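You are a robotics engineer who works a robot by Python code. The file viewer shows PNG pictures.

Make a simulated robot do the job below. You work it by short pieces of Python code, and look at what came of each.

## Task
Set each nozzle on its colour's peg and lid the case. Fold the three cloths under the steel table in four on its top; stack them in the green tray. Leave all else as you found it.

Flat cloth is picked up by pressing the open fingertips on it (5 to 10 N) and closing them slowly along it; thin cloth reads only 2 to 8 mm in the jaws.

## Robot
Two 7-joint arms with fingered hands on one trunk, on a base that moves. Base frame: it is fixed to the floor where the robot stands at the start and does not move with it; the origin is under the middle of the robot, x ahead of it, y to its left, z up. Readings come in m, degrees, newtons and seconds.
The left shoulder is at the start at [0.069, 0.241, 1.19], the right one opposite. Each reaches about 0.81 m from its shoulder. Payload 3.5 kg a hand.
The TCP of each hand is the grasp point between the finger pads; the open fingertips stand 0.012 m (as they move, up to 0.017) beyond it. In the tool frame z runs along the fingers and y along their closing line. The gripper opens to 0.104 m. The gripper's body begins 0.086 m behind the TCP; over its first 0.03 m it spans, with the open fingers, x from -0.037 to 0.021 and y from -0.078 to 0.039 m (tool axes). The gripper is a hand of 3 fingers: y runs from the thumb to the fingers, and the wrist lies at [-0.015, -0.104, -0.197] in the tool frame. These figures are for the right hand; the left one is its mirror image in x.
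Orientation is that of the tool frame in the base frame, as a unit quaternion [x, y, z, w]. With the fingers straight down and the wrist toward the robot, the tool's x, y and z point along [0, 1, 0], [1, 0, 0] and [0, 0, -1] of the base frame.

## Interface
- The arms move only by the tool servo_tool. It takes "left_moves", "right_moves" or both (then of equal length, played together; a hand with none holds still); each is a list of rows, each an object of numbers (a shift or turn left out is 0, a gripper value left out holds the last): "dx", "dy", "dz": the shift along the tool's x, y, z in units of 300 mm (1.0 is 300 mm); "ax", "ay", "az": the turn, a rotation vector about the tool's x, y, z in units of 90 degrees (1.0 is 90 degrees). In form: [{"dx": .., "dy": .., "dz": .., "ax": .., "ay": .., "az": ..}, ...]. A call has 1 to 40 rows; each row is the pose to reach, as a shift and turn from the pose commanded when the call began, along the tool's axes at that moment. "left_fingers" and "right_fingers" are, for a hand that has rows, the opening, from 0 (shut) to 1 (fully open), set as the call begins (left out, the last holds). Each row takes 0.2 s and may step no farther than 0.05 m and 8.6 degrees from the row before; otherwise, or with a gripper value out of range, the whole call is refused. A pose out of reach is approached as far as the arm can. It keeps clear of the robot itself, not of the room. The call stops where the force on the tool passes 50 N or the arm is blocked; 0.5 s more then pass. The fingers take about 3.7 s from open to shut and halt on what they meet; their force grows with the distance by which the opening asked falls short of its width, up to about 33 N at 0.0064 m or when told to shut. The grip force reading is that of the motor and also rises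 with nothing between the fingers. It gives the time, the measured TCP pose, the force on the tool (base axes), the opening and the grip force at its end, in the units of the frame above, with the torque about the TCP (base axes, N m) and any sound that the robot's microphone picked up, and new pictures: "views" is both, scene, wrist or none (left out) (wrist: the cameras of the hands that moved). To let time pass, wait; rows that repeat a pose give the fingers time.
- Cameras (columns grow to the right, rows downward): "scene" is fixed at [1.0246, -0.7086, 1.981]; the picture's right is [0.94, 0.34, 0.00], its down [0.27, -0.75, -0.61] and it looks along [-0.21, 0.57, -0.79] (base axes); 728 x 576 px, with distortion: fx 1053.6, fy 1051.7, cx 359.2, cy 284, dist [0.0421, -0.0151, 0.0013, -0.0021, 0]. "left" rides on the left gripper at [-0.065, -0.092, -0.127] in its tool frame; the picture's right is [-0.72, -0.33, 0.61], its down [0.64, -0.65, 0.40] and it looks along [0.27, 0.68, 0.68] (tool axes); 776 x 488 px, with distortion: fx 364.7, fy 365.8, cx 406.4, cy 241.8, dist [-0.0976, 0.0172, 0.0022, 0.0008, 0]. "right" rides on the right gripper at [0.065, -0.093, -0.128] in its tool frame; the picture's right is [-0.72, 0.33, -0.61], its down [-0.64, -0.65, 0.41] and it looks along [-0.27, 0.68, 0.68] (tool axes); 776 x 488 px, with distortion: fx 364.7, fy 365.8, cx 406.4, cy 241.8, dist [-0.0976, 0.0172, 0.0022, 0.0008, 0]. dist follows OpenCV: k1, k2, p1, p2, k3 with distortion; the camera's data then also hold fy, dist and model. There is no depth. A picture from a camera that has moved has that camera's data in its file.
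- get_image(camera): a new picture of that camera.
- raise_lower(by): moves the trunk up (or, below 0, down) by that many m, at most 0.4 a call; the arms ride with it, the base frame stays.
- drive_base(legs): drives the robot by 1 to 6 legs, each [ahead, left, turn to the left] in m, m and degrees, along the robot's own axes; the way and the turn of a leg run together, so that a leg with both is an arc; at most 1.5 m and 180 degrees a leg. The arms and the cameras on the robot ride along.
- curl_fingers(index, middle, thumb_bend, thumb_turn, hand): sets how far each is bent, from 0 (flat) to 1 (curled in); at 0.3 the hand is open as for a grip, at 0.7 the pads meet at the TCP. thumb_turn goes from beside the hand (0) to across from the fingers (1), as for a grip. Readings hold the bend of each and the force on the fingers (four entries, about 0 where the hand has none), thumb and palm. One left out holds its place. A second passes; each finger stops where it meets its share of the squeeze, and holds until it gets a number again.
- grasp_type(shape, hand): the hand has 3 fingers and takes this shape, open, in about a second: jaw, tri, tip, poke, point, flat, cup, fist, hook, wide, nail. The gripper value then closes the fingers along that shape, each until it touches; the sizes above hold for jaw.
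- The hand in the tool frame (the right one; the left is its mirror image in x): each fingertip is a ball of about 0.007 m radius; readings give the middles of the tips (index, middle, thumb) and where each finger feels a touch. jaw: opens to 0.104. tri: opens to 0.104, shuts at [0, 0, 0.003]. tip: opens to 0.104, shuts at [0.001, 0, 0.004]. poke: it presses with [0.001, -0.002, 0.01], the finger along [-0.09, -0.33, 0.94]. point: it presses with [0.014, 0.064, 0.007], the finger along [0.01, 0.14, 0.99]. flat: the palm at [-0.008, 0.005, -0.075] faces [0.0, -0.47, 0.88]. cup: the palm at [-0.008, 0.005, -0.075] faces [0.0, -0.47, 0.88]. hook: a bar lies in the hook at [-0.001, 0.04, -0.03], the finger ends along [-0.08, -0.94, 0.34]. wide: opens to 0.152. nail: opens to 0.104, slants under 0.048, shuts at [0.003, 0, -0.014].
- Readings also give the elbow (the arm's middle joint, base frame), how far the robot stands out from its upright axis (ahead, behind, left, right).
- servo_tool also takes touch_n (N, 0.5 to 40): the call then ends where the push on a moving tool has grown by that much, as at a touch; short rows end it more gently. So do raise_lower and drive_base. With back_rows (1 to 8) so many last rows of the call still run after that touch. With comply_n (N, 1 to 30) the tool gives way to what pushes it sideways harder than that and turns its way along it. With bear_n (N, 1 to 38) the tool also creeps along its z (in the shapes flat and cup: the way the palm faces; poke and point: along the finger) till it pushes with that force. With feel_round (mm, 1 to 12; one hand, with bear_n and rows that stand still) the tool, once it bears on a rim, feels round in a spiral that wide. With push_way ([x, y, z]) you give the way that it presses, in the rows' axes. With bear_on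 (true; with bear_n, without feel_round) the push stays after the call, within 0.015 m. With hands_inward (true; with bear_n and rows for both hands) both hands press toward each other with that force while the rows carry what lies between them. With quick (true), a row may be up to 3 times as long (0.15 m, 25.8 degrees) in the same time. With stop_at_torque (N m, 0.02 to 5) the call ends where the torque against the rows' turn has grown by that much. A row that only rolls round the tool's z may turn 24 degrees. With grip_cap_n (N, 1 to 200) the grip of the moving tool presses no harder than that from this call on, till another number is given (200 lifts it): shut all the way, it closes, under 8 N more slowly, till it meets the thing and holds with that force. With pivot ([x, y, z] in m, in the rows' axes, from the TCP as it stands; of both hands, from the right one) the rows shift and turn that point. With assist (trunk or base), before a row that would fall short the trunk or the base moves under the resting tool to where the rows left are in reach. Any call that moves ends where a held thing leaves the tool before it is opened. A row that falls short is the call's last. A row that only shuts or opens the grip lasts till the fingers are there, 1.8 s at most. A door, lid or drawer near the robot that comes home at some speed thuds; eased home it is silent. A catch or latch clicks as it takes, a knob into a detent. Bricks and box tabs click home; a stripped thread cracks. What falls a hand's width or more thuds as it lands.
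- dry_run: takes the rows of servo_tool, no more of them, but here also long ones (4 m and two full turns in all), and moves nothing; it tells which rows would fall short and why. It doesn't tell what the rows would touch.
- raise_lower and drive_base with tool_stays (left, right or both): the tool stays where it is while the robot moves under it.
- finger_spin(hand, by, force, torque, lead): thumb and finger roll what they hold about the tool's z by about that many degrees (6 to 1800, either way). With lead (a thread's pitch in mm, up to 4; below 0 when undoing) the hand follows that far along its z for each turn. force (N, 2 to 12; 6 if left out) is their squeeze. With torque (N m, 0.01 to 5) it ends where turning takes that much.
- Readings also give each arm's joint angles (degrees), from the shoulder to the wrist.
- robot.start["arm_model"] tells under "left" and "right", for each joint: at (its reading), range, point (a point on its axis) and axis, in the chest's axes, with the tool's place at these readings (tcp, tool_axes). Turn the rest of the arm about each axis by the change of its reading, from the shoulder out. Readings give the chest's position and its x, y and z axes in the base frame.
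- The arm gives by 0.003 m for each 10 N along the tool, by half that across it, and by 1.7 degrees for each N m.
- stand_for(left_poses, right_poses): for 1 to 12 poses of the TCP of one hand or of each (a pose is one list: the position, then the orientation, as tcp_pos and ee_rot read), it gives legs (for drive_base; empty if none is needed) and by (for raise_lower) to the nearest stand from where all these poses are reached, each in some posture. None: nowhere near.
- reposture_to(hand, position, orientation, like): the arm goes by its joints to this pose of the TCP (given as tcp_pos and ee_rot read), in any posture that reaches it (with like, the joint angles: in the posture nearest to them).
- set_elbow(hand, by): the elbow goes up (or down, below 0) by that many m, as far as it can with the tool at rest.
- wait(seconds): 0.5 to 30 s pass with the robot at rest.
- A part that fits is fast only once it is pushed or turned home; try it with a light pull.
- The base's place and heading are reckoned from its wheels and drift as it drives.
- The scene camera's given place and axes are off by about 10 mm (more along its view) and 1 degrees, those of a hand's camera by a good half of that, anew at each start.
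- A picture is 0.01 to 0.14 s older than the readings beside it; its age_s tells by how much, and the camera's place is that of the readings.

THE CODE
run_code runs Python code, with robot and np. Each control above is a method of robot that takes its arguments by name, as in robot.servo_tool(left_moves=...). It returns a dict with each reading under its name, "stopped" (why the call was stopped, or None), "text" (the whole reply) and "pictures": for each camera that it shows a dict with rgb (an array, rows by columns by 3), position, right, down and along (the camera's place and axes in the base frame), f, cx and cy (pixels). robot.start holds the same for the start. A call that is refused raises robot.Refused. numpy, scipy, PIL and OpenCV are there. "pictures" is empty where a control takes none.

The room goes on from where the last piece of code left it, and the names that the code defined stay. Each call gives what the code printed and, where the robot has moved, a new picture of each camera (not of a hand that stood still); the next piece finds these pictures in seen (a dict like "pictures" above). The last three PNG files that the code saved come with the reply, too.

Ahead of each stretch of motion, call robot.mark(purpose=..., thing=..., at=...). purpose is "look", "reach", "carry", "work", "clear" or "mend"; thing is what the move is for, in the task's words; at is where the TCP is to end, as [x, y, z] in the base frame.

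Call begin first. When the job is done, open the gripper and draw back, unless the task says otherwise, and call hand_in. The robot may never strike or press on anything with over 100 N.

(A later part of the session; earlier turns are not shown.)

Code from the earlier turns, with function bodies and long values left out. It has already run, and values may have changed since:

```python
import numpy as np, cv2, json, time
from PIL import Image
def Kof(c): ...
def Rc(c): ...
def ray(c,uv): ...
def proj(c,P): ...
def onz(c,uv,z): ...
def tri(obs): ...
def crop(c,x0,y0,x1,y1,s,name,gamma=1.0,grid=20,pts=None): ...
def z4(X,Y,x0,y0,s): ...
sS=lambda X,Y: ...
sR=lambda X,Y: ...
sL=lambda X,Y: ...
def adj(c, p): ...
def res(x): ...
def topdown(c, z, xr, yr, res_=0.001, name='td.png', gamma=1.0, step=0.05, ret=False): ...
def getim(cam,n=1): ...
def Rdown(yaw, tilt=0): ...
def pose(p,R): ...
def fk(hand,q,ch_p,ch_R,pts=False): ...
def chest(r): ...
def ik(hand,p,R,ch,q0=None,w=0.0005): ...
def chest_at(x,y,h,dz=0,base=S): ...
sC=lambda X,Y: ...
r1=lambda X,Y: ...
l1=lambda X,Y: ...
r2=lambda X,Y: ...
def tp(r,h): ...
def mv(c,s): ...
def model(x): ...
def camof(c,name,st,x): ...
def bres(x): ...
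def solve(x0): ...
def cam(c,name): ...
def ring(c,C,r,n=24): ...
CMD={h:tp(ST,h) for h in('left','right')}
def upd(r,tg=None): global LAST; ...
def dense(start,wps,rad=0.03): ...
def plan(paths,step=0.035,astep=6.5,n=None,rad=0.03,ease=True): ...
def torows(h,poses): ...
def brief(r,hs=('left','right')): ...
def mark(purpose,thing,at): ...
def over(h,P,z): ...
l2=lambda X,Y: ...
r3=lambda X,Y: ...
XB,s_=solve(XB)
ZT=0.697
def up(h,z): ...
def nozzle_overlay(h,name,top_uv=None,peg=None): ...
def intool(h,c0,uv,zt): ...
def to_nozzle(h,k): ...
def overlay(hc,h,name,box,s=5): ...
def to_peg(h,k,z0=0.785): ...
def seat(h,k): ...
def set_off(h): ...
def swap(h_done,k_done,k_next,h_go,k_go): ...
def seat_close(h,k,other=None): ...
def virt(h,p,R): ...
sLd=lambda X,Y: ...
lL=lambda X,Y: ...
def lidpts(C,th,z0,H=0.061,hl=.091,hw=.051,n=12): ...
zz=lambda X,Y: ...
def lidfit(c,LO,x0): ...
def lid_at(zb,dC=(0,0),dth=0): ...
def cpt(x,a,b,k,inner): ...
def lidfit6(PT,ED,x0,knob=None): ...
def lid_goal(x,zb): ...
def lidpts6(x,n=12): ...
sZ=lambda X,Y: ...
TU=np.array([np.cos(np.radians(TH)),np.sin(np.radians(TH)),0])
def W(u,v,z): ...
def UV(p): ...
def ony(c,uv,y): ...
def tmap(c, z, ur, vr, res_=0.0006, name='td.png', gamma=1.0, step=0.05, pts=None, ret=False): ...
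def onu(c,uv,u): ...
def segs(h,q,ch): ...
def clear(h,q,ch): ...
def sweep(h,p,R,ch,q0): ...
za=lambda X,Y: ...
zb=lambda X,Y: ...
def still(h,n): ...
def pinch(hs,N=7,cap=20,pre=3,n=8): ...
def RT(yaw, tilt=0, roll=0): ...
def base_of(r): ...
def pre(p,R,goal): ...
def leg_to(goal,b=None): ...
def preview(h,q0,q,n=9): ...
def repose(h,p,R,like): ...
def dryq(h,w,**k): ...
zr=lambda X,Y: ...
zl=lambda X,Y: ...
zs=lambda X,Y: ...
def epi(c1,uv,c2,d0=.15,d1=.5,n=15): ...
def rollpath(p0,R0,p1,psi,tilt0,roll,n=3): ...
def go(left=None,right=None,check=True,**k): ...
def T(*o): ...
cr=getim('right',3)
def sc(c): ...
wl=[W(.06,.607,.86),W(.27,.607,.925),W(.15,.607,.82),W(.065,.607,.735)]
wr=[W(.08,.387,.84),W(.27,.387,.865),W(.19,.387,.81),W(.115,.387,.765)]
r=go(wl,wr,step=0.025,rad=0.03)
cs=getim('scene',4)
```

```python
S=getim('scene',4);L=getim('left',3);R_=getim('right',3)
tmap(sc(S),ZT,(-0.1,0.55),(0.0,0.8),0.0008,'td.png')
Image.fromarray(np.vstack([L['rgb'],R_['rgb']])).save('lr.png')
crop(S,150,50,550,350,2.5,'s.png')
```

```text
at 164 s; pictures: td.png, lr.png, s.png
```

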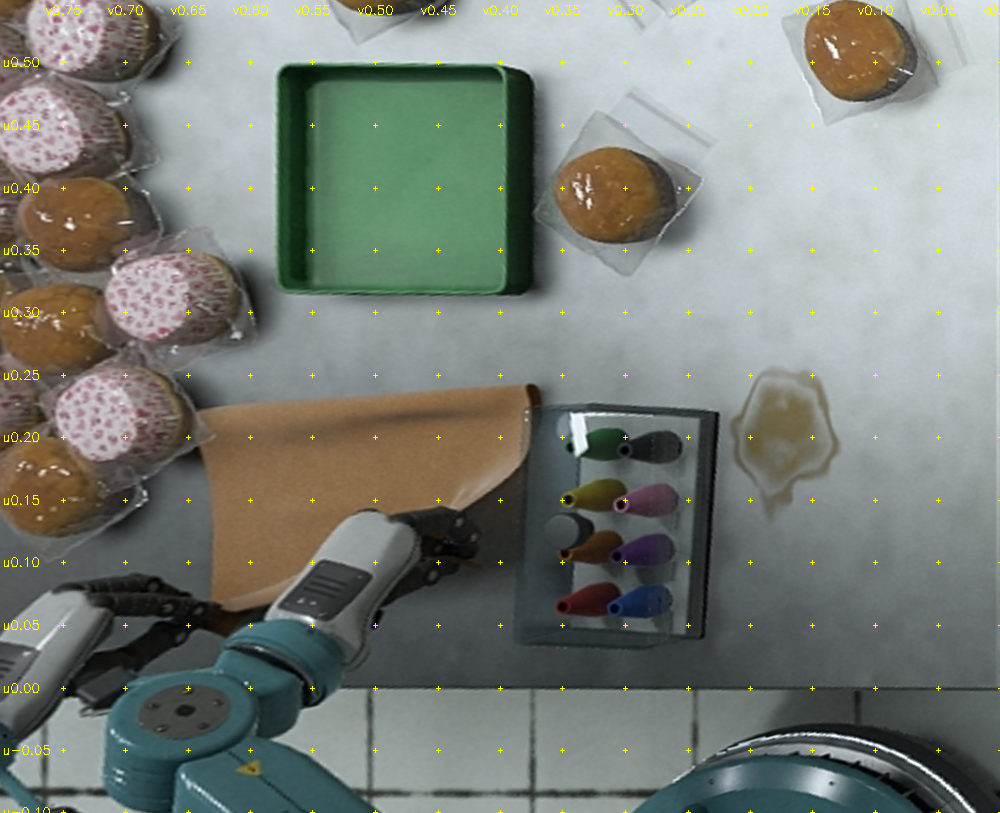

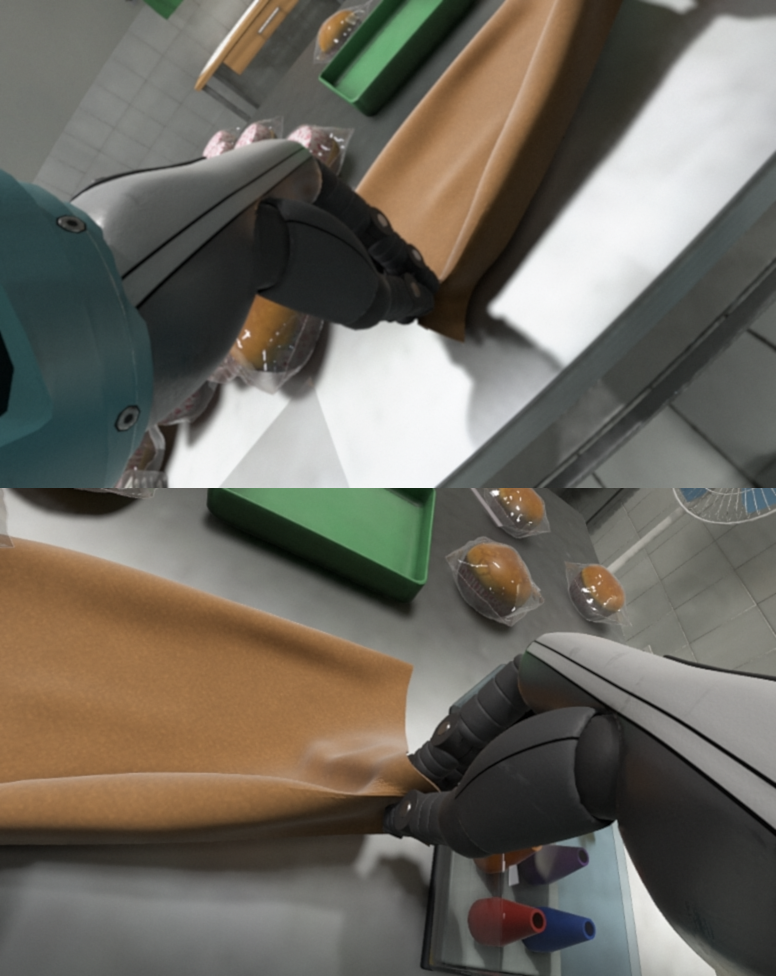

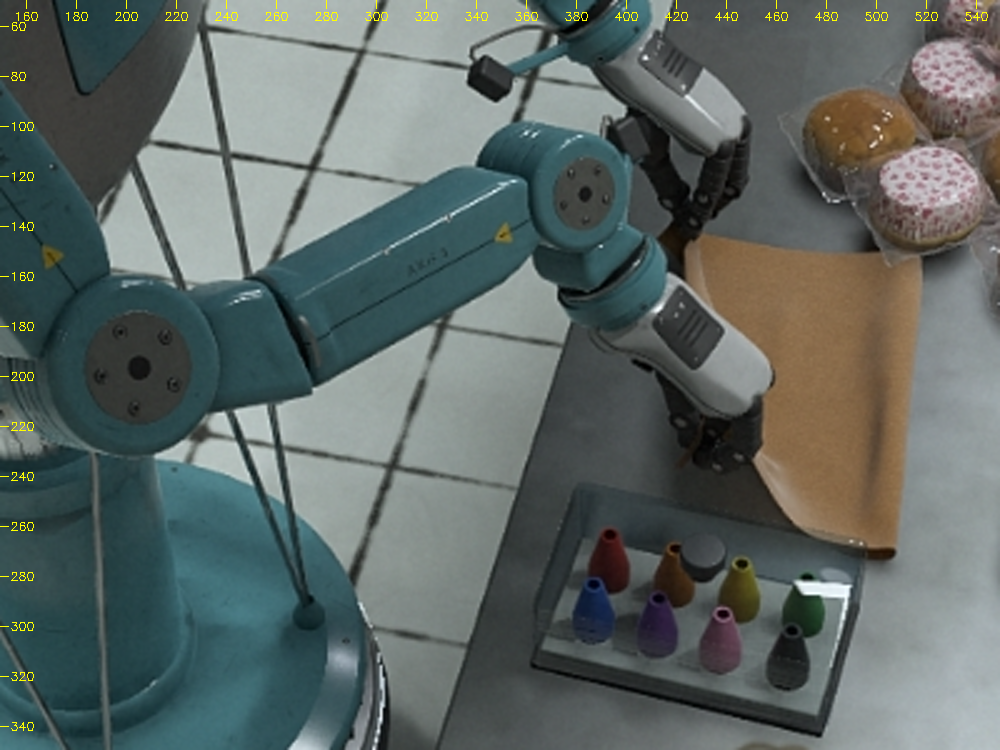

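```python
crop(R_,300,200,560,400,4,'a.png',gamma=0.7)
crop(S,390,190,490,280,9,'b.png',gamma=0.6)
crop(L,400,0,660,200,4,'c.png',gamma=0.7)
```

```text
at 164 s; pictures: a.png, b.png, c.png
```

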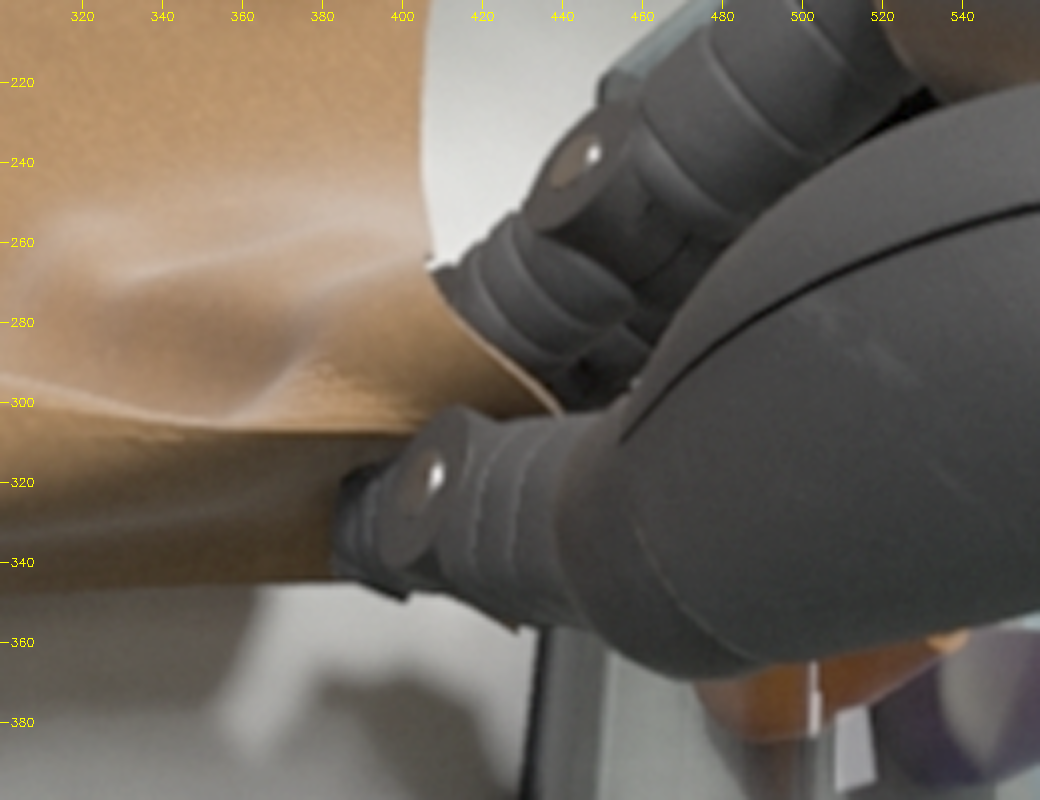

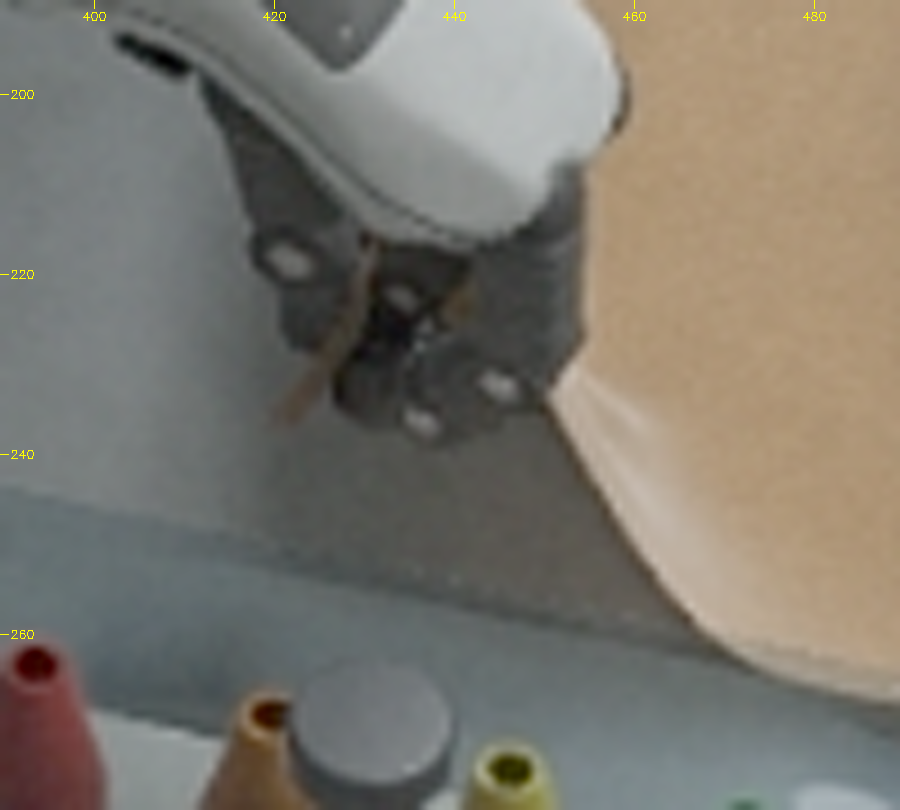

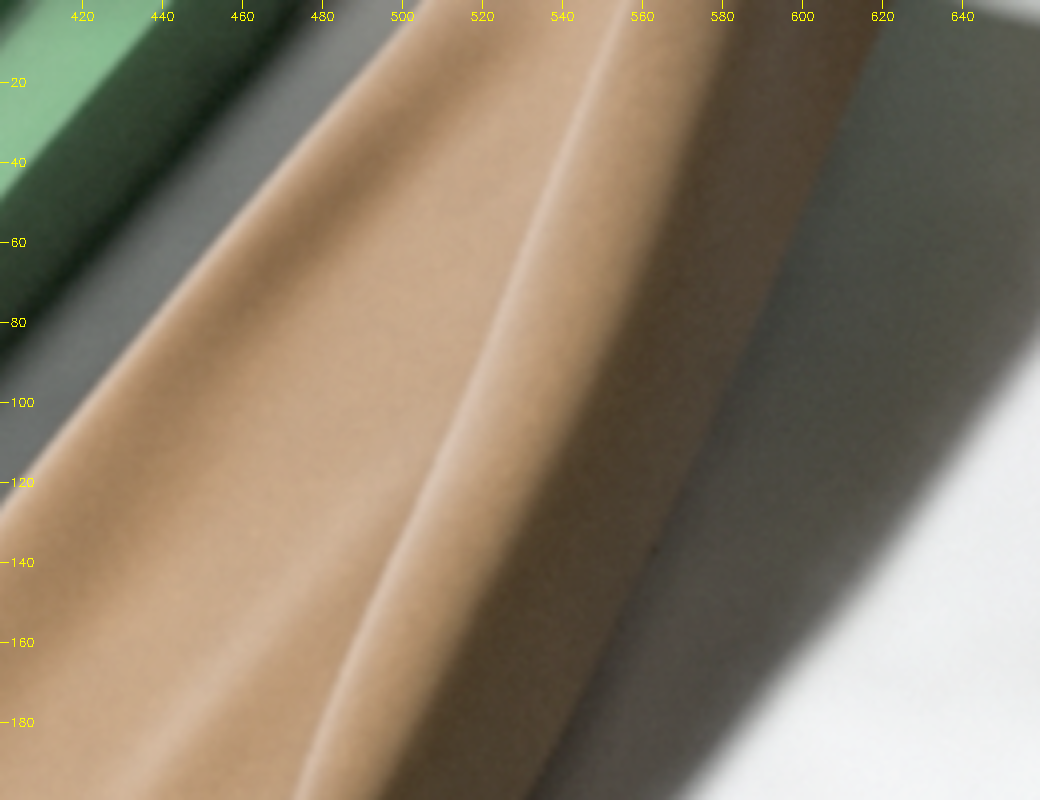

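```python
mark('mend','orange cloth',W(0.06,0.39,0.80))
r=go(right=[(W(0.095,0.387,0.762),RT(-15,-4,6))],quiet=True)
r=go(right=[(W(0.06,0.387,0.762),RT(-8,0,4))],rf=0.7,n=10,ease=False,quiet=True)
r=go(right=[(W(0.055,0.39,0.80),RT(0,4,0))],views='both')
S=getim('scene',4);L=getim('left',3);R_=getim('right',3)
tmap(sc(S),ZT,(-0.1,0.35),(0.2,0.8),0.0006,'td.png')
Image.fromarray(np.vstack([L['rgb'],R_['rgb']])).save('lr.png')
```

```text
t 169.1 stopped: None
  right tcp [0.6819, 0.3367, 0.8006] F [0.0, 0.1, -0.7] gap 0.0733 grip 0.0 ff [0.0, 0.0, 0.1, 0.1, 0.0, 0.0] q [ 35.  27. -68. 108.  -1. -78.  71.]
   ['t: 169.1', 'left_tcp_pos: [0.6651, 0.5525, 0.7357]', 'left_ee_rot: [0.723, 0.69, 0.025, 0.027]', 'left_contact_force: [0.3, 0.4, 0.6]', 'left_ft_torque: [-0.08, 0.08, -0.05]', 'left_finger_gap: 0.0', 'left_grasp_force: 20.0', 'left_shape: jaw', 'left_bend: [0.7, 0.72, 0.7, 1.0]', 'left_finger forces: [0.0, 0.1, 0.0, 0.0, 0.1, 0.0]', 'left_fingertips: [[-0.007, 0.0024, 0.0046], [0.0093, -0.0034, 0.0032], [0.0, -0.0017, 0.0019]]', 'left_joint angles: [12.9, 19.7, -37.9, 96.9, -2.6, -54.7, 35.3]', 'left_elbow: [0.303, 0.707, 0.951]', 'right_tcp_pos: [0.6819, 0.3367, 0.8006]', 'right_ee_rot: [0.663, 0.747, 0.027, 0.022]', 'right_contact_force: [0.0, 0.1, -0.7]', 'right_ft_torque: [-0.01, -0.05, -0.01]', 'right_finger_gap: 0.0733', 'right_grasp_force: 0.0', 'right_shape: jaw', 'right_bend: [0.42, 0.42, 0.42, 0.99]', 'right_finger forces: [0.0, 0.0, 0.1, 0.1, 0.0, 0.0]', 'right_fingertips: [[0.0069, 0.0427, 0.004], [-0.0109, 0.0438, 0.004], [-0.0004, -0.0443, 0.003]]', 'right_joint angles: [35.2, 27.4, -67.6, 107.5, -1.0, -77.9, 70.7]', 'right_elbow: [0.475, 0.042, 0.997]', "right joints allow a turn about the tool's z of: [80.0, -230.0]", 'trunk travel left (down, up):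 [-0.332, 0.422]', 'robot x, y, heading: [0.2266, 0.3717, 6.9]', 'stands out: [0.51, 0.24, 0.4, 0.42]', 'chest position: [0.2661, 0.3749, 1.2378]', 'chest axes: [[0.9871, 0.1226, -0.1032], [-0.1232, 0.9924, 0.0], [0.1024, 0.0128, 0.9947]]']
at 169 s; pictures: scene, right, td.png, lr.png
```

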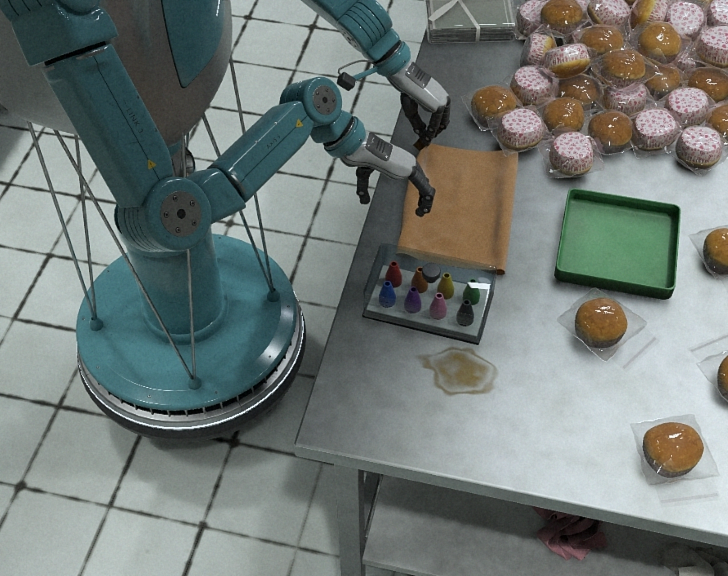

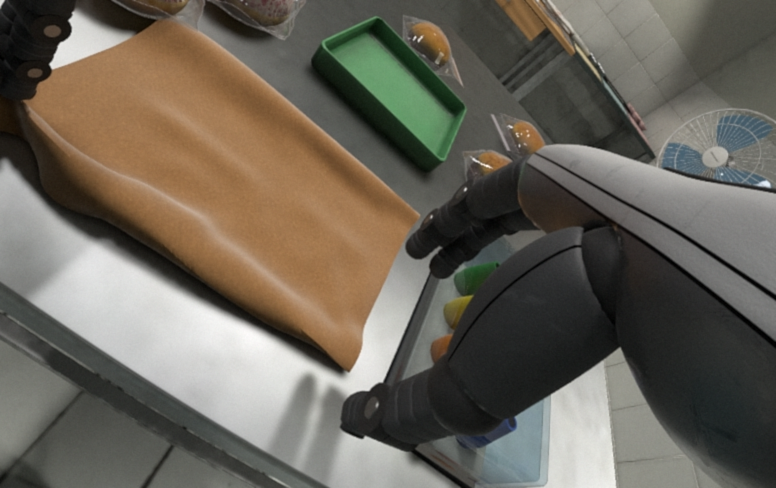

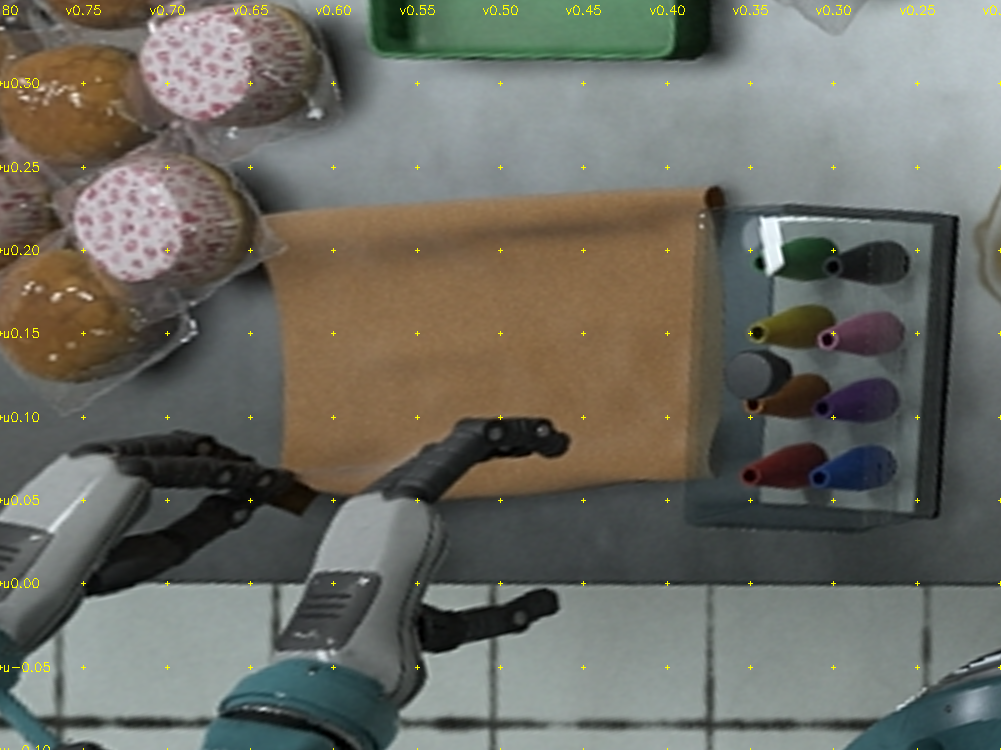

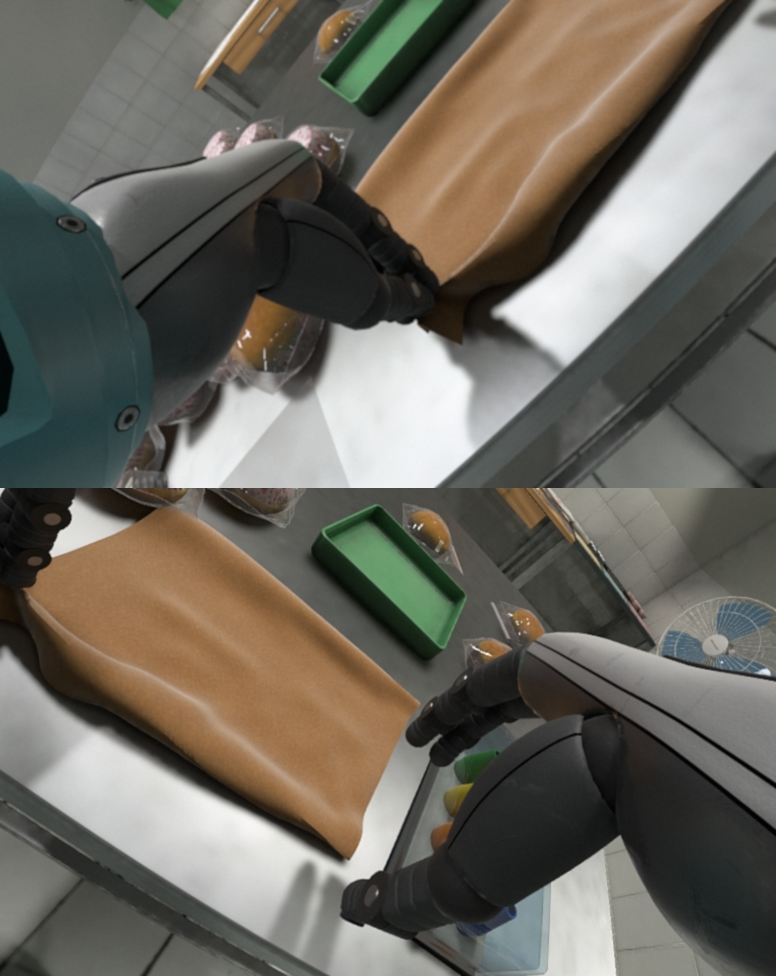

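```python
crop(R_,220,250,420,400,6,'a.png',gamma=0.8)
crop(S,385,215,445,275,14,'b.png',gamma=0.7)
crop(R_,0,60,260,320,4,'c.png',gamma=0.7)
```

```text
at 169 s; pictures: a.png, b.png, c.png
```

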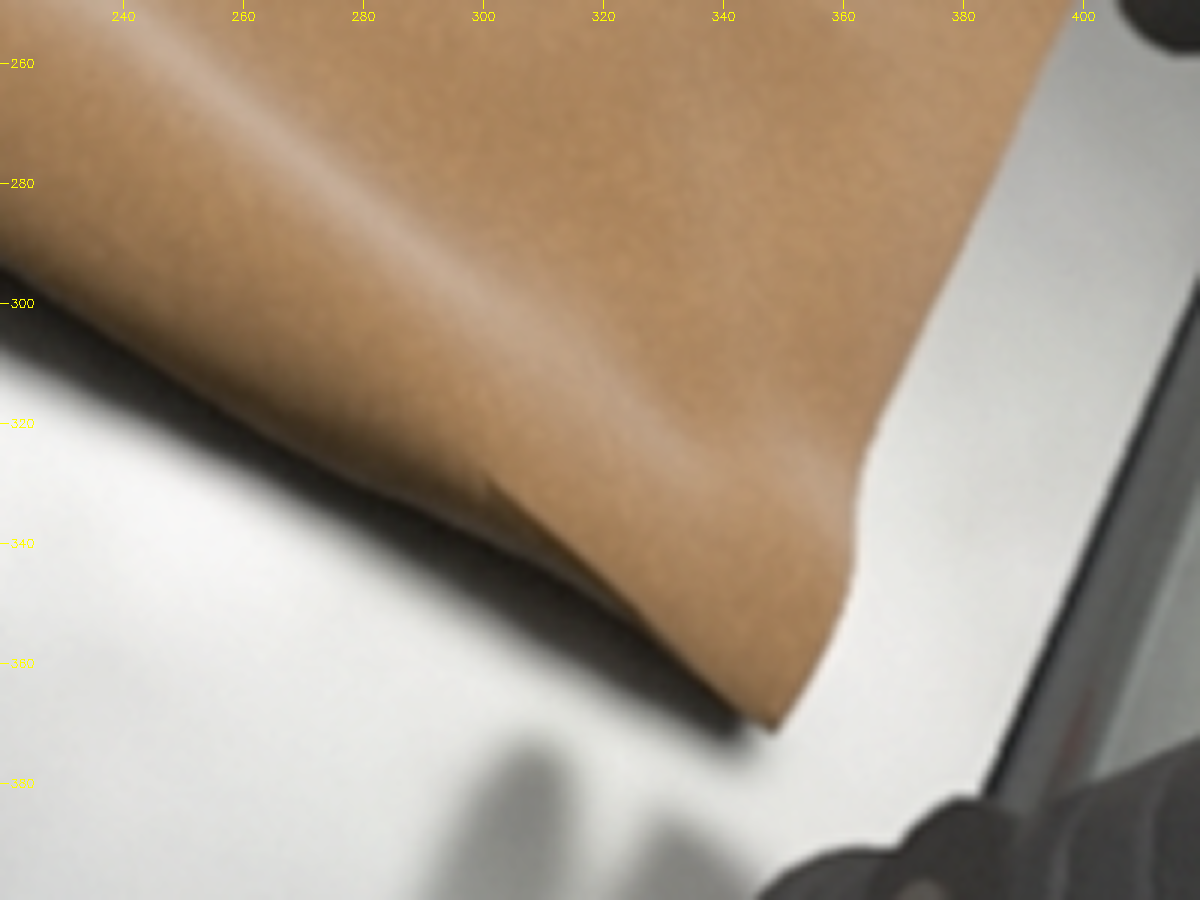

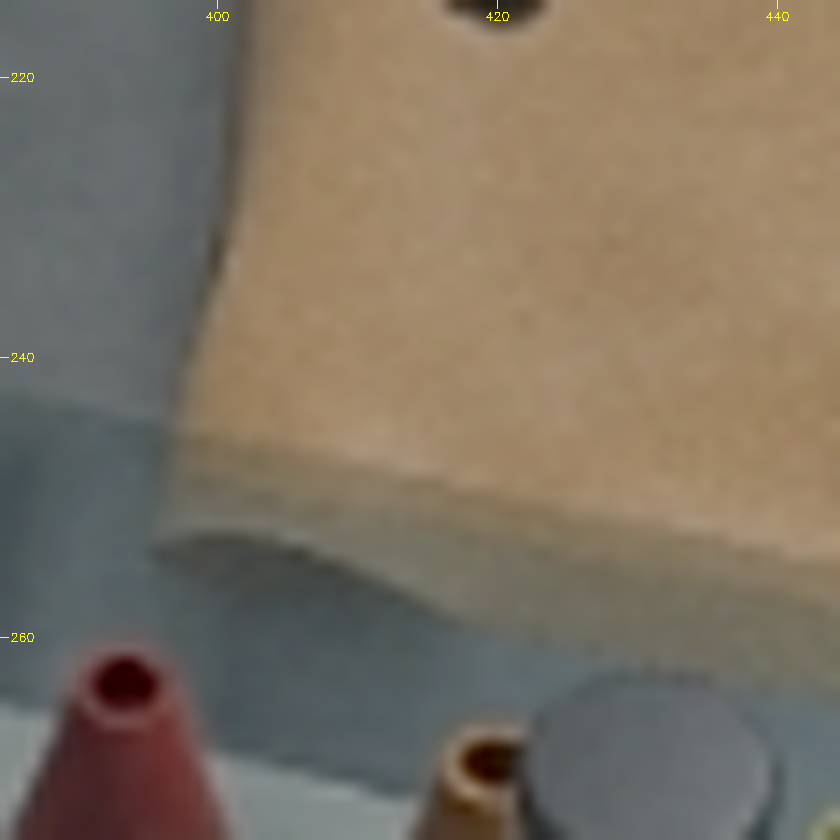

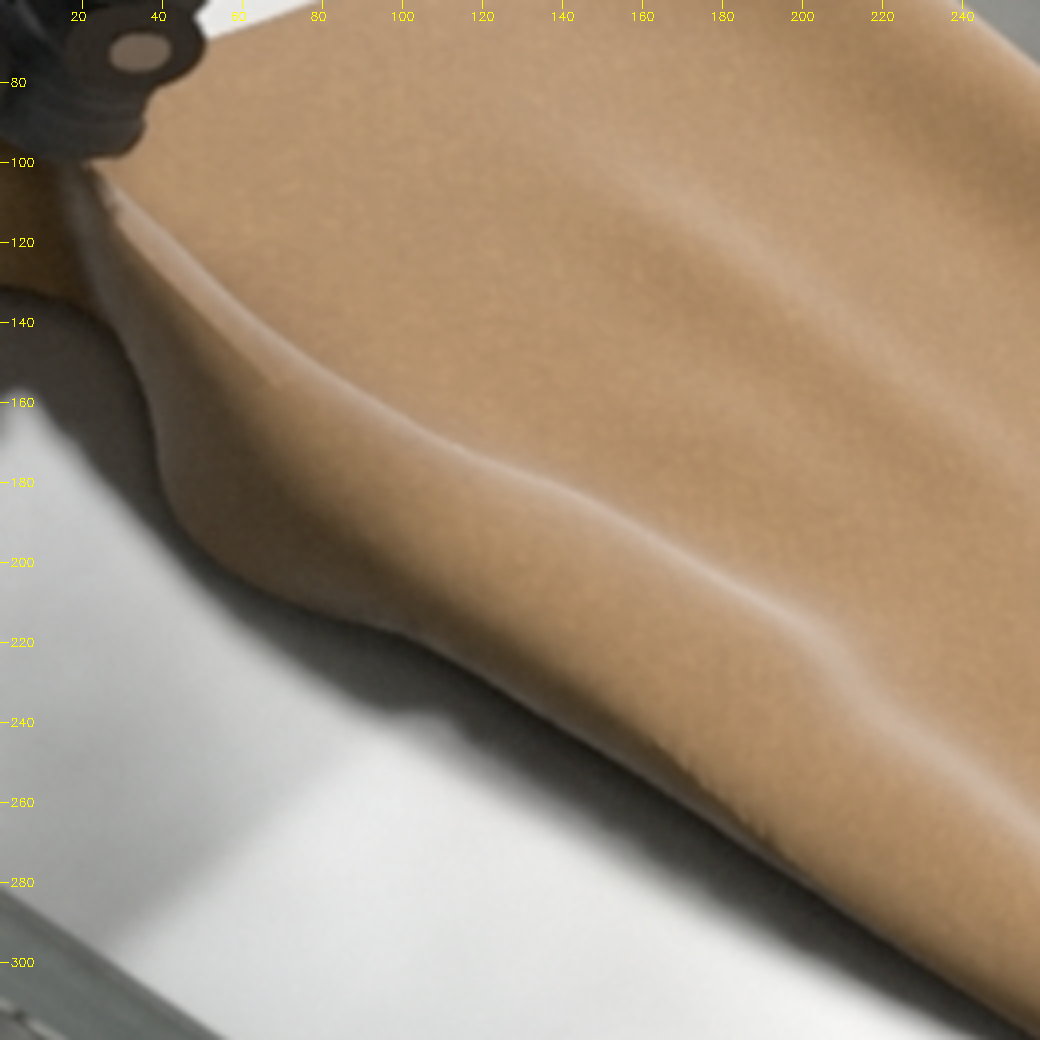

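```python
cR=cam(R_,'right');cS=sc(S);cL=cam(L,'left')
print(T((cR,(348.5,371.5)),(cS,(395.2,254))))
print(UV(onz(cR,(348.5,371.5),0.70)))
print(UV(onz(cR,(366,320),0.70)),UV(onz(cR,(397,250),0.70)))
print('crease',UV(onz(cR,(300,330),0.71)))
print('left flap',UV(onz(cL,(463,342),0.712)), UV(CMD['left'][0]))
crop(L,390,250,500,360,8,'a.png',gamma=0.6)
crop(S,395,115,445,165,14,'b.png',gamma=0.6)
```

```text
(array([0.0653, 0.3629, 0.7061]), [0.0006, 0.0006])
[0.0691 0.3605 0.7   ]
[0.1111 0.3641 0.7   ] [0.192  0.3643 0.7   ]
crease [0.0681 0.4063 0.71  ]
left flap [0.0404 0.6079 0.712 ] [0.065 0.607 0.735]
at 169 s; pictures: a.png, b.png
```

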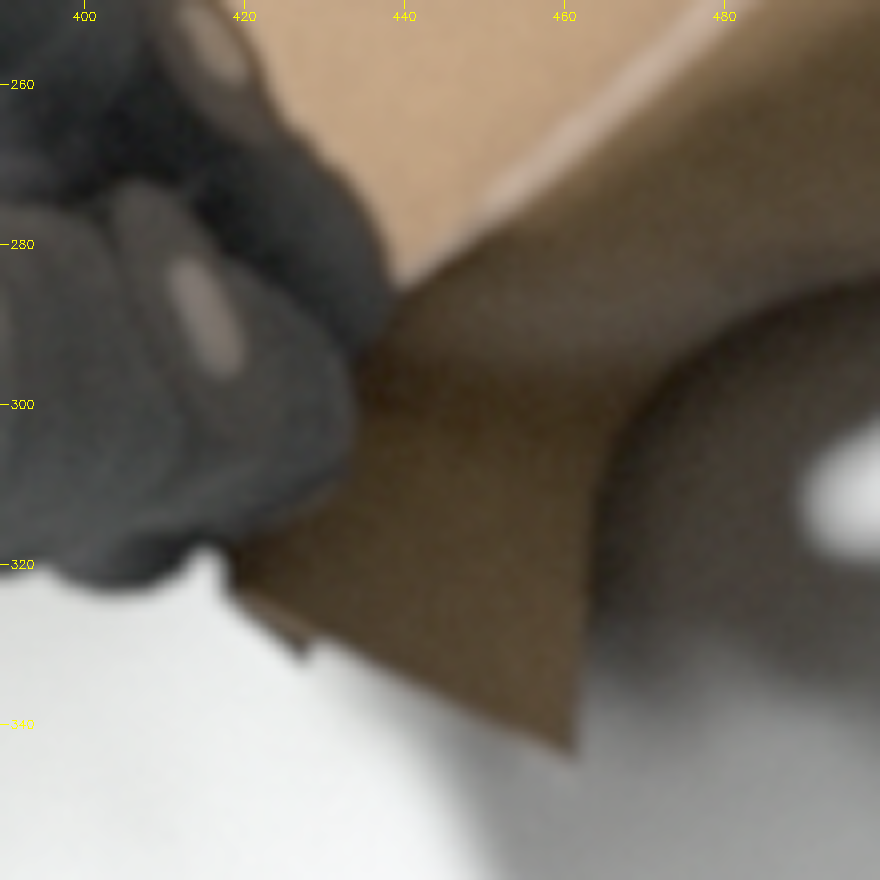

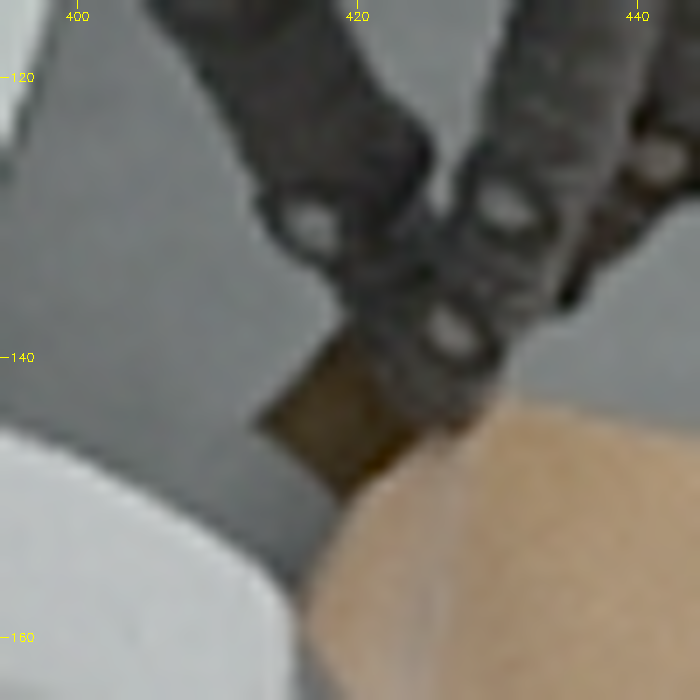

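```python
tgt=W(0.096,0.384,0.712)
mark('reach','orange cloth',tgt)
r=go(right=[(W(0.092,0.385,0.755),RT(0,0,0)),(W(0.096,0.384,0.728),RT(0,0,0))],rf=0.36,n=8,quiet=True)
r=go(right=[W(0.096,0.384,0.703)],touch_n=4,step=0.008,ease=False)
mark('work','orange cloth',tgt)
r=pinch(('right',))
R_=getim('right',3);S=getim('scene',3)
crop(R_,250,180,520,400,4,'a.png',gamma=0.7)
```

```text
t 172.8 stopped: stopped in row 4 (right hand): the force on the tool changed by as much as was asked; the commanded pose now lies on the row's line, as far along as the tool got
  right tcp [0.7241, 0.3367, 0.713] F [-0.1, 0.0, 0.5] gap 0.0372 grip 0.1 ff [0.0, 0.0, 0.0, 0.1, 0.1, 0.0] q [ 37.  20. -68.  81.   2. -60.  69.]
   ['t: 172.8', 'left_tcp_pos: [0.6649, 0.5524, 0.7358]', 'left_ee_rot: [0.723, 0.69, 0.025, 0.027]', 'left_contact_force: [-0.3, -0.4, 0.8]', 'left_ft_torque: [0.06, 0.01, 0.04]', 'left_finger_gap: 0.0', 'left_grasp_force: 20.5', 'left_shape: jaw', 'left_bend: [0.7, 0.72, 0.7, 1.0]', 'left_finger forces: [0.1, 0.1, 0.1, 0.0, 0.0, 0.0]', 'left_fingertips: [[-0.007, 0.0024, 0.0046], [0.0093, -0.0034, 0.0032], [0.0, -0.0017, 0.0019]]', 'left_joint angles: [12.9, 19.7, -37.9, 96.8, -2.6, -54.6, 35.3]', 'left_elbow: [0.303, 0.707, 0.951]', 'right_tcp_pos: [0.7241, 0.3367, 0.713]', 'right_ee_rot: [0.663, 0.748, 0.0, 0.001]', 'right_contact_force: [-0.1, 0.0, 0.5]', 'right_ft_torque: [-0.03, -0.01, 0.0]', 'right_finger_gap: 0.0372', 'right_grasp_force: 0.1', 'right_shape: jaw', 'right_bend: [0.55, 0.56, 0.56, 1.0]', 'right_finger forces: [0.0, 0.0, 0.0, 0.1, 0.1, 0.0]', 'right_fingertips: [[0.0061, 0.0254, 0.0034], [-0.0111, 0.0259, 0.0028], [0.0001, -0.0263, 0.0026]]', 'right_joint angles: [36.7, 20.1, -68.0, 80.8, 1.7, -60.1, 68.6]', 'right_elbow: [0.483, 0.08, 0.991]', "right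 joints allow a turn about the tool's z of: [90.0, -50.0]", 'trunk travel left (down, up): [-0.332, 0.422]', 'robot x, y, heading: [0.2266, 0.3717, 6.9]', 'stands out: [0.55, 0.24, 0.4, 0.39]', 'chest position: [0.2657, 0.3748, 1.2383]', 'chest axes: [[0.9871, 0.1226, -0.1027], [-0.1232, 0.9924, 0.0], [0.1019, 0.0127, 0.9947]]', "stopped in row 4 (right hand): the force on the tool changed by as much as was asked; the commanded pose now lies on the row's line, as far along as the tool got"]
t 173.6 stopped: None
  right tcp [0.7246, 0.3367, 0.7127] F [-0.6, -0.8, 8.4] gap 0.0384 grip 0.0 ff [0.0, 0.0, 0.1, 0.0, 0.0, 0.1] q [ 37.  20. -68.  80.   2. -60.  69.]
   ['t: 173.6', 'left_tcp_pos: [0.6648, 0.5525, 0.7358]', 'left_ee_rot: [0.723, 0.69, 0.025, 0.027]', 'left_contact_force: [-0.3, -0.4, 0.9]', 'left_mean force: [-0.29, -0.27, 0.82]', 'left_ft_torque: [0.06, 0.03, 0.04]', 'left_finger_gap: 0.0', 'left_grasp_force: 20.3', 'left_shape: jaw', 'left_bend: [0.7, 0.72, 0.7, 1.0]', 'left_finger forces: [0.0, 0.0, 0.0, 0.0, 0.1, 0.0]', 'left_fingertips: [[-0.007, 0.0024, 0.0046], [0.0093, -0.0034, 0.0032], [0.0, -0.0017, 0.0019]]', 'left_joint angles: [12.9, 19.7, -37.9, 96.7, -2.6, -54.6, 35.3]', 'left_elbow: [0.303, 0.707, 0.951]', 'right_tcp_pos: [0.7246, 0.3367, 0.7127]', 'right_ee_rot: [0.663, 0.748, 0.001, 0.001]', 'right_contact_force: [-0.6, -0.8, 8.4]', 'right_mean force: [-0.4, -0.39, 5.59]', 'right_ft_torque: [-0.02, 0.09, 0.0]', 'right_finger_gap: 0.0384', 'right_grasp_force: 0.0', 'right_shape: jaw', 'right_bend: [0.56, 0.56, 0.55, 1.0]', 'right_finger forces: [0.0, 0.0, 0.1, 0.0, 0.0, 0.1]', 'right_fingertips: [[0.0061, 0.0254, 0.0034], [-0.0111, 0.0259, 0.0028], [0.0006, -0.0261, 0.0028]]', 'right_joint angles: [36.7, 20.0, -67.9, 80.5, 1.6, -59.7, 68.6]', 'right_elbow: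 [0.483, 0.081, 0.991]', "right joints allow a turn about the tool's z of: [80.0, -50.0]", 'trunk travel left (down, up): [-0.332, 0.422]', 'robot x, y, heading: [0.2266, 0.3717, 6.9]', 'stands out: [0.55, 0.24, 0.4, 0.39]', 'chest position: [0.2654, 0.3748, 1.2384]', 'chest axes: [[0.9872, 0.1225, -0.1023], [-0.1232, 0.9924, 0.0], [0.1016, 0.0126, 0.9947]]']
t 177.2 stopped: None
  right tcp [0.7248, 0.3374, 0.7134] F [-0.5, 0.2, 7.7] gap 0.0 grip 20.1 ff [0.0, 0.0, 0.1, 0.0, 0.0, 0.0] q [ 37.  20. -68.  81.   2. -60.  69.]
   ['t: 177.2', 'left_tcp_pos: [0.6647, 0.5525, 0.736]', 'left_ee_rot: [0.723, 0.69, 0.025, 0.027]', 'left_contact_force: [-0.3, -0.4, 0.9]', 'left_mean force: [-0.34, -0.31, 0.79]', 'left_ft_torque: [0.05, 0.02, 0.03]', 'left_finger_gap: 0.0', 'left_grasp_force: 19.8', 'left_shape: jaw', 'left_bend: [0.7, 0.72, 0.7, 1.0]', 'left_finger forces: [0.0, 0.1, 0.1, 0.0, 0.0, 0.0]', 'left_fingertips: [[-0.007, 0.0024, 0.0046], [0.0093, -0.0034, 0.0032], [0.0, -0.0017, 0.0019]]', 'left_joint angles: [12.9, 19.7, -37.9, 96.8, -2.6, -54.6, 35.3]', 'left_elbow: [0.303, 0.707, 0.951]', 'right_tcp_pos: [0.7248, 0.3374, 0.7134]', 'right_ee_rot: [0.663, 0.748, 0.003, 0.001]', 'right_contact_force: [-0.5, 0.2, 7.7]', 'right_mean force: [-0.39, 0.46, 6.97]', 'right_ft_torque: [0.07, 0.06, 0.03]', 'right_finger_gap: 0.0', 'right_grasp_force: 20.1', 'right_shape: jaw', 'right_bend: [0.7, 0.71, 0.68, 1.0]', 'right_finger forces: [0.0, 0.0, 0.1, 0.0, 0.0, 0.0]', 'right_fingertips: [[0.0053, 0.0011, 0.0042], [-0.0131, 0.0012, 0.0039], [-0.0012, -0.0117, 0.0044]]', 'right_joint angles: [36.7, 20.0, -67.8, 80.6, 1.6, -59.7, 68.6]', 'right_elbow: [0.483, 0.081, 0.99]', "right joints allow a turn about the tool's z of: [80.0, -50.0]", 'trunk travel left (down, up): [-0.332,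 0.422]', 'robot x, y, heading: [0.2266, 0.3717, 6.9]', 'stands out: [0.53, 0.24, 0.4, 0.39]', 'chest position: [0.2653, 0.3749, 1.2384]', 'chest axes: [[0.9872, 0.1226, -0.1023], [-0.1232, 0.9924, -0.0001], [0.1015, 0.0128, 0.9948]]']
[[0.0053, 0.0011, 0.0042], [-0.0131, 0.0012, 0.0039], [-0.0012, -0.0117, 0.0044]]
at 177 s; pictures: scene, right, a.png
```

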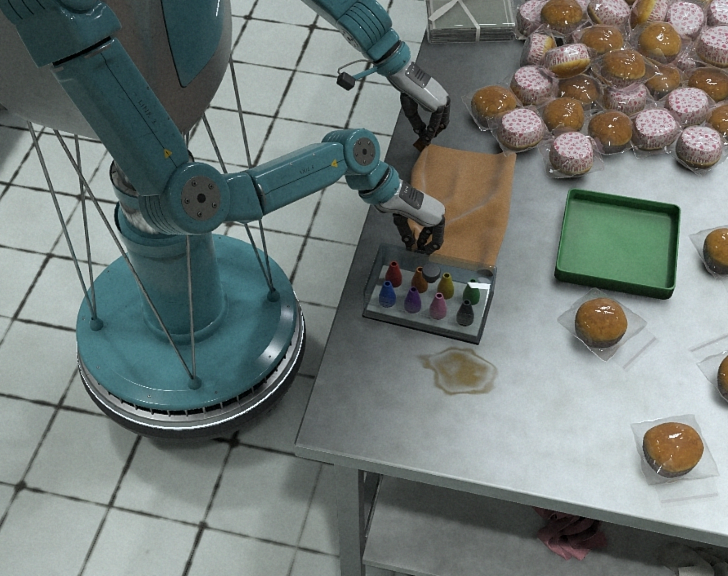

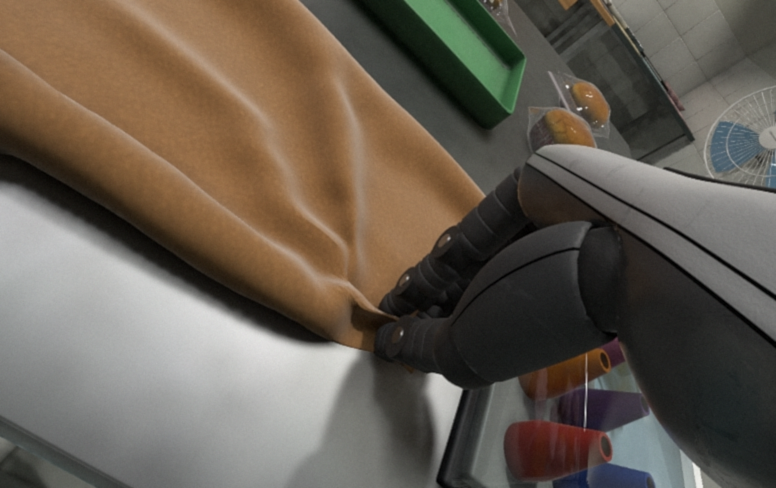

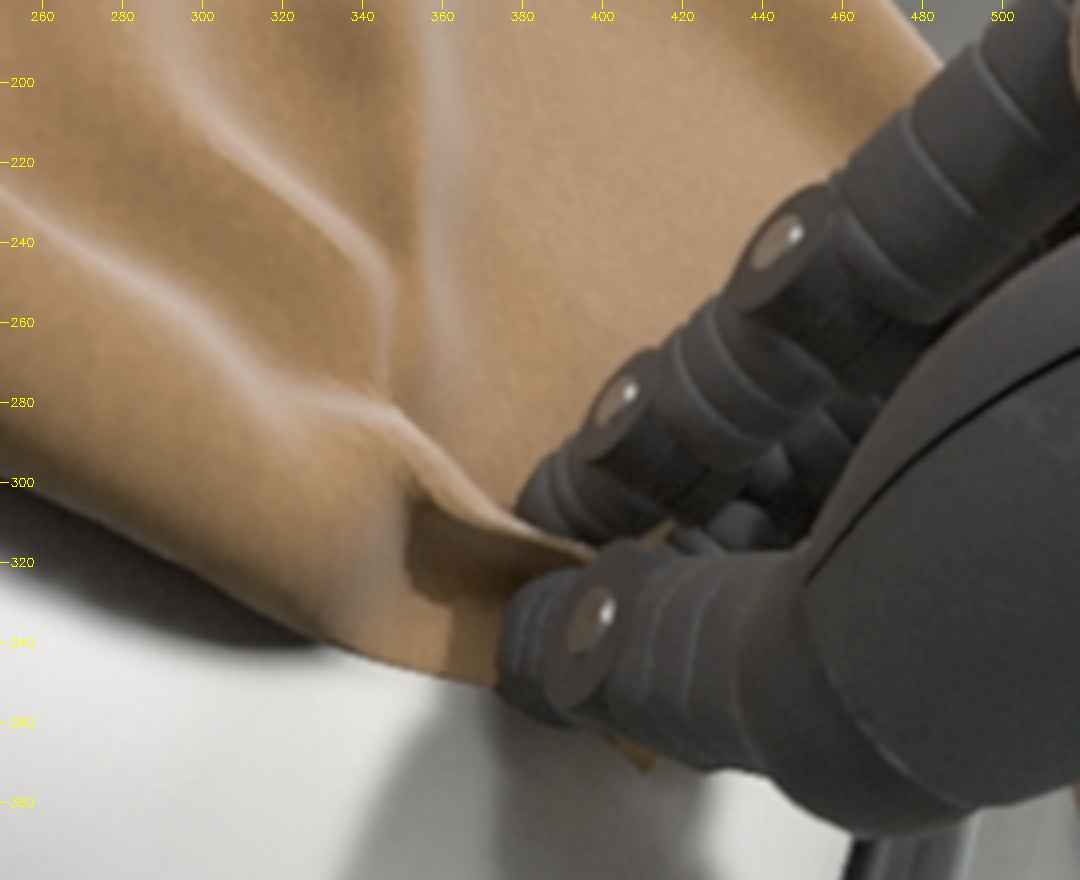

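```python
def brief(r,hs=('left','right')):
    print('t',r['t'],'stopped:',r['stopped'])
    for h in hs:
        print(' ',h,'uv',UV(np.array(r[h+'_tcp_pos'])),'F',r[h+'_contact_force'],'gap',r[h+'_finger_gap'],'grip',r[h+'_grasp_force'],'q',np.round(r[h+'_joint angles']))
    for ln in r['text'].split('\n'):
        if any(k in ln.lower() for k in('sound','heard','thud','click','short','left the')): print('   !',ln)
for tl in (0,15,30):
    wl=[(W(0.05,0.608,0.86),RT(-10,tl/2)),(W(-0.045,0.61,0.915),RT(-10,tl))]
    wr=[(W(0.06,0.383,0.85),RT(5,tl/2)),(W(-0.045,0.382,0.915),RT(10,tl))]
    print(tl,dryq('left',wl),dryq('right',wr))
```

```text
0 ('every row is in reach', 9) ('every row is in reach', 9)
15 ('left hand would fall short: row 8, 9 (row 8: joint 4 at its end (1 is at the shoulder); short by 0.004 m and 0.0 degrees; the last pose is in reach with the trunk moved by 0.05 m; with assist the robot looks for a place from which the rows are in reach)', 9) ('every row is in reach', 9)
30 ('every row is in reach', 9) ('every row is in reach', 9)
at 177 s; pictures: scene
```

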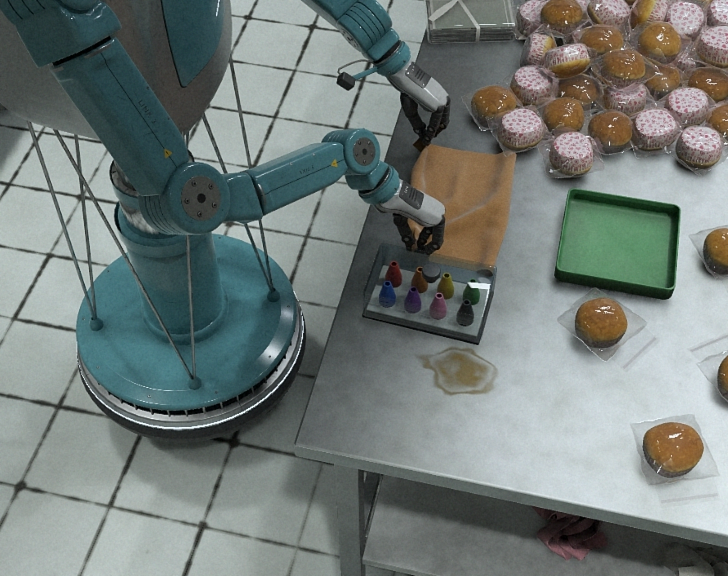

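```python
S=robot.start
def look(ur=(-0.1,0.35),vr=(0.2,0.8),z=None,res=0.0006,hands=('left','right')):
    global Sc,Lc,Rc_,cS,cL,cR
    Sc=getim('scene',4);cS=sc(Sc);ims=[]
    if 'left' in hands: Lc=getim('left',3);cL=cam(Lc,'left');ims.append(Lc['rgb'])
    if 'right' in hands: Rc_=getim('right',3);cR=cam(Rc_,'right');ims.append(Rc_['rgb'])
    tmap(cS,ZT if z is None else z,ur,vr,res,'td.png')
    if ims: Image.fromarray(np.vstack(ims)).save('lr.png')
mark('work','orange cloth',W(-0.035,0.61,0.905))
wl=[(W(0.06,0.609,0.85),RT(-10,0)),(W(0.0,0.61,0.915),RT(-10,0)),(W(-0.035,0.61,0.905),RT(-10,0))]
wr=[(W(0.07,0.383,0.845),RT(5,0)),(W(0.0,0.382,0.915),RT(8,0)),(W(-0.035,0.382,0.905),RT(10,0))]
r=go(left=wl,right=wr,step=0.025,hold=2)
look()
crop(Sc,250,40,480,300,3.5,'s.png')
```

```text
t 180.2 stopped: None
  left uv [-0.0353  0.6094  0.9058] F [0.6, -0.6, 0.6] gap 0.0 grip 19.8 q [ 12.  26. -37. 140.   4. -97.  36.]
  right uv [-0.0356  0.381   0.9019] F [0.4, 0.5, -0.2] gap 0.0 grip 19.8 q [ 38.  36. -66. 138.  12. -96.  65.]
at 182 s; pictures: scene, right, left, td.png, lr.png, s.png
```

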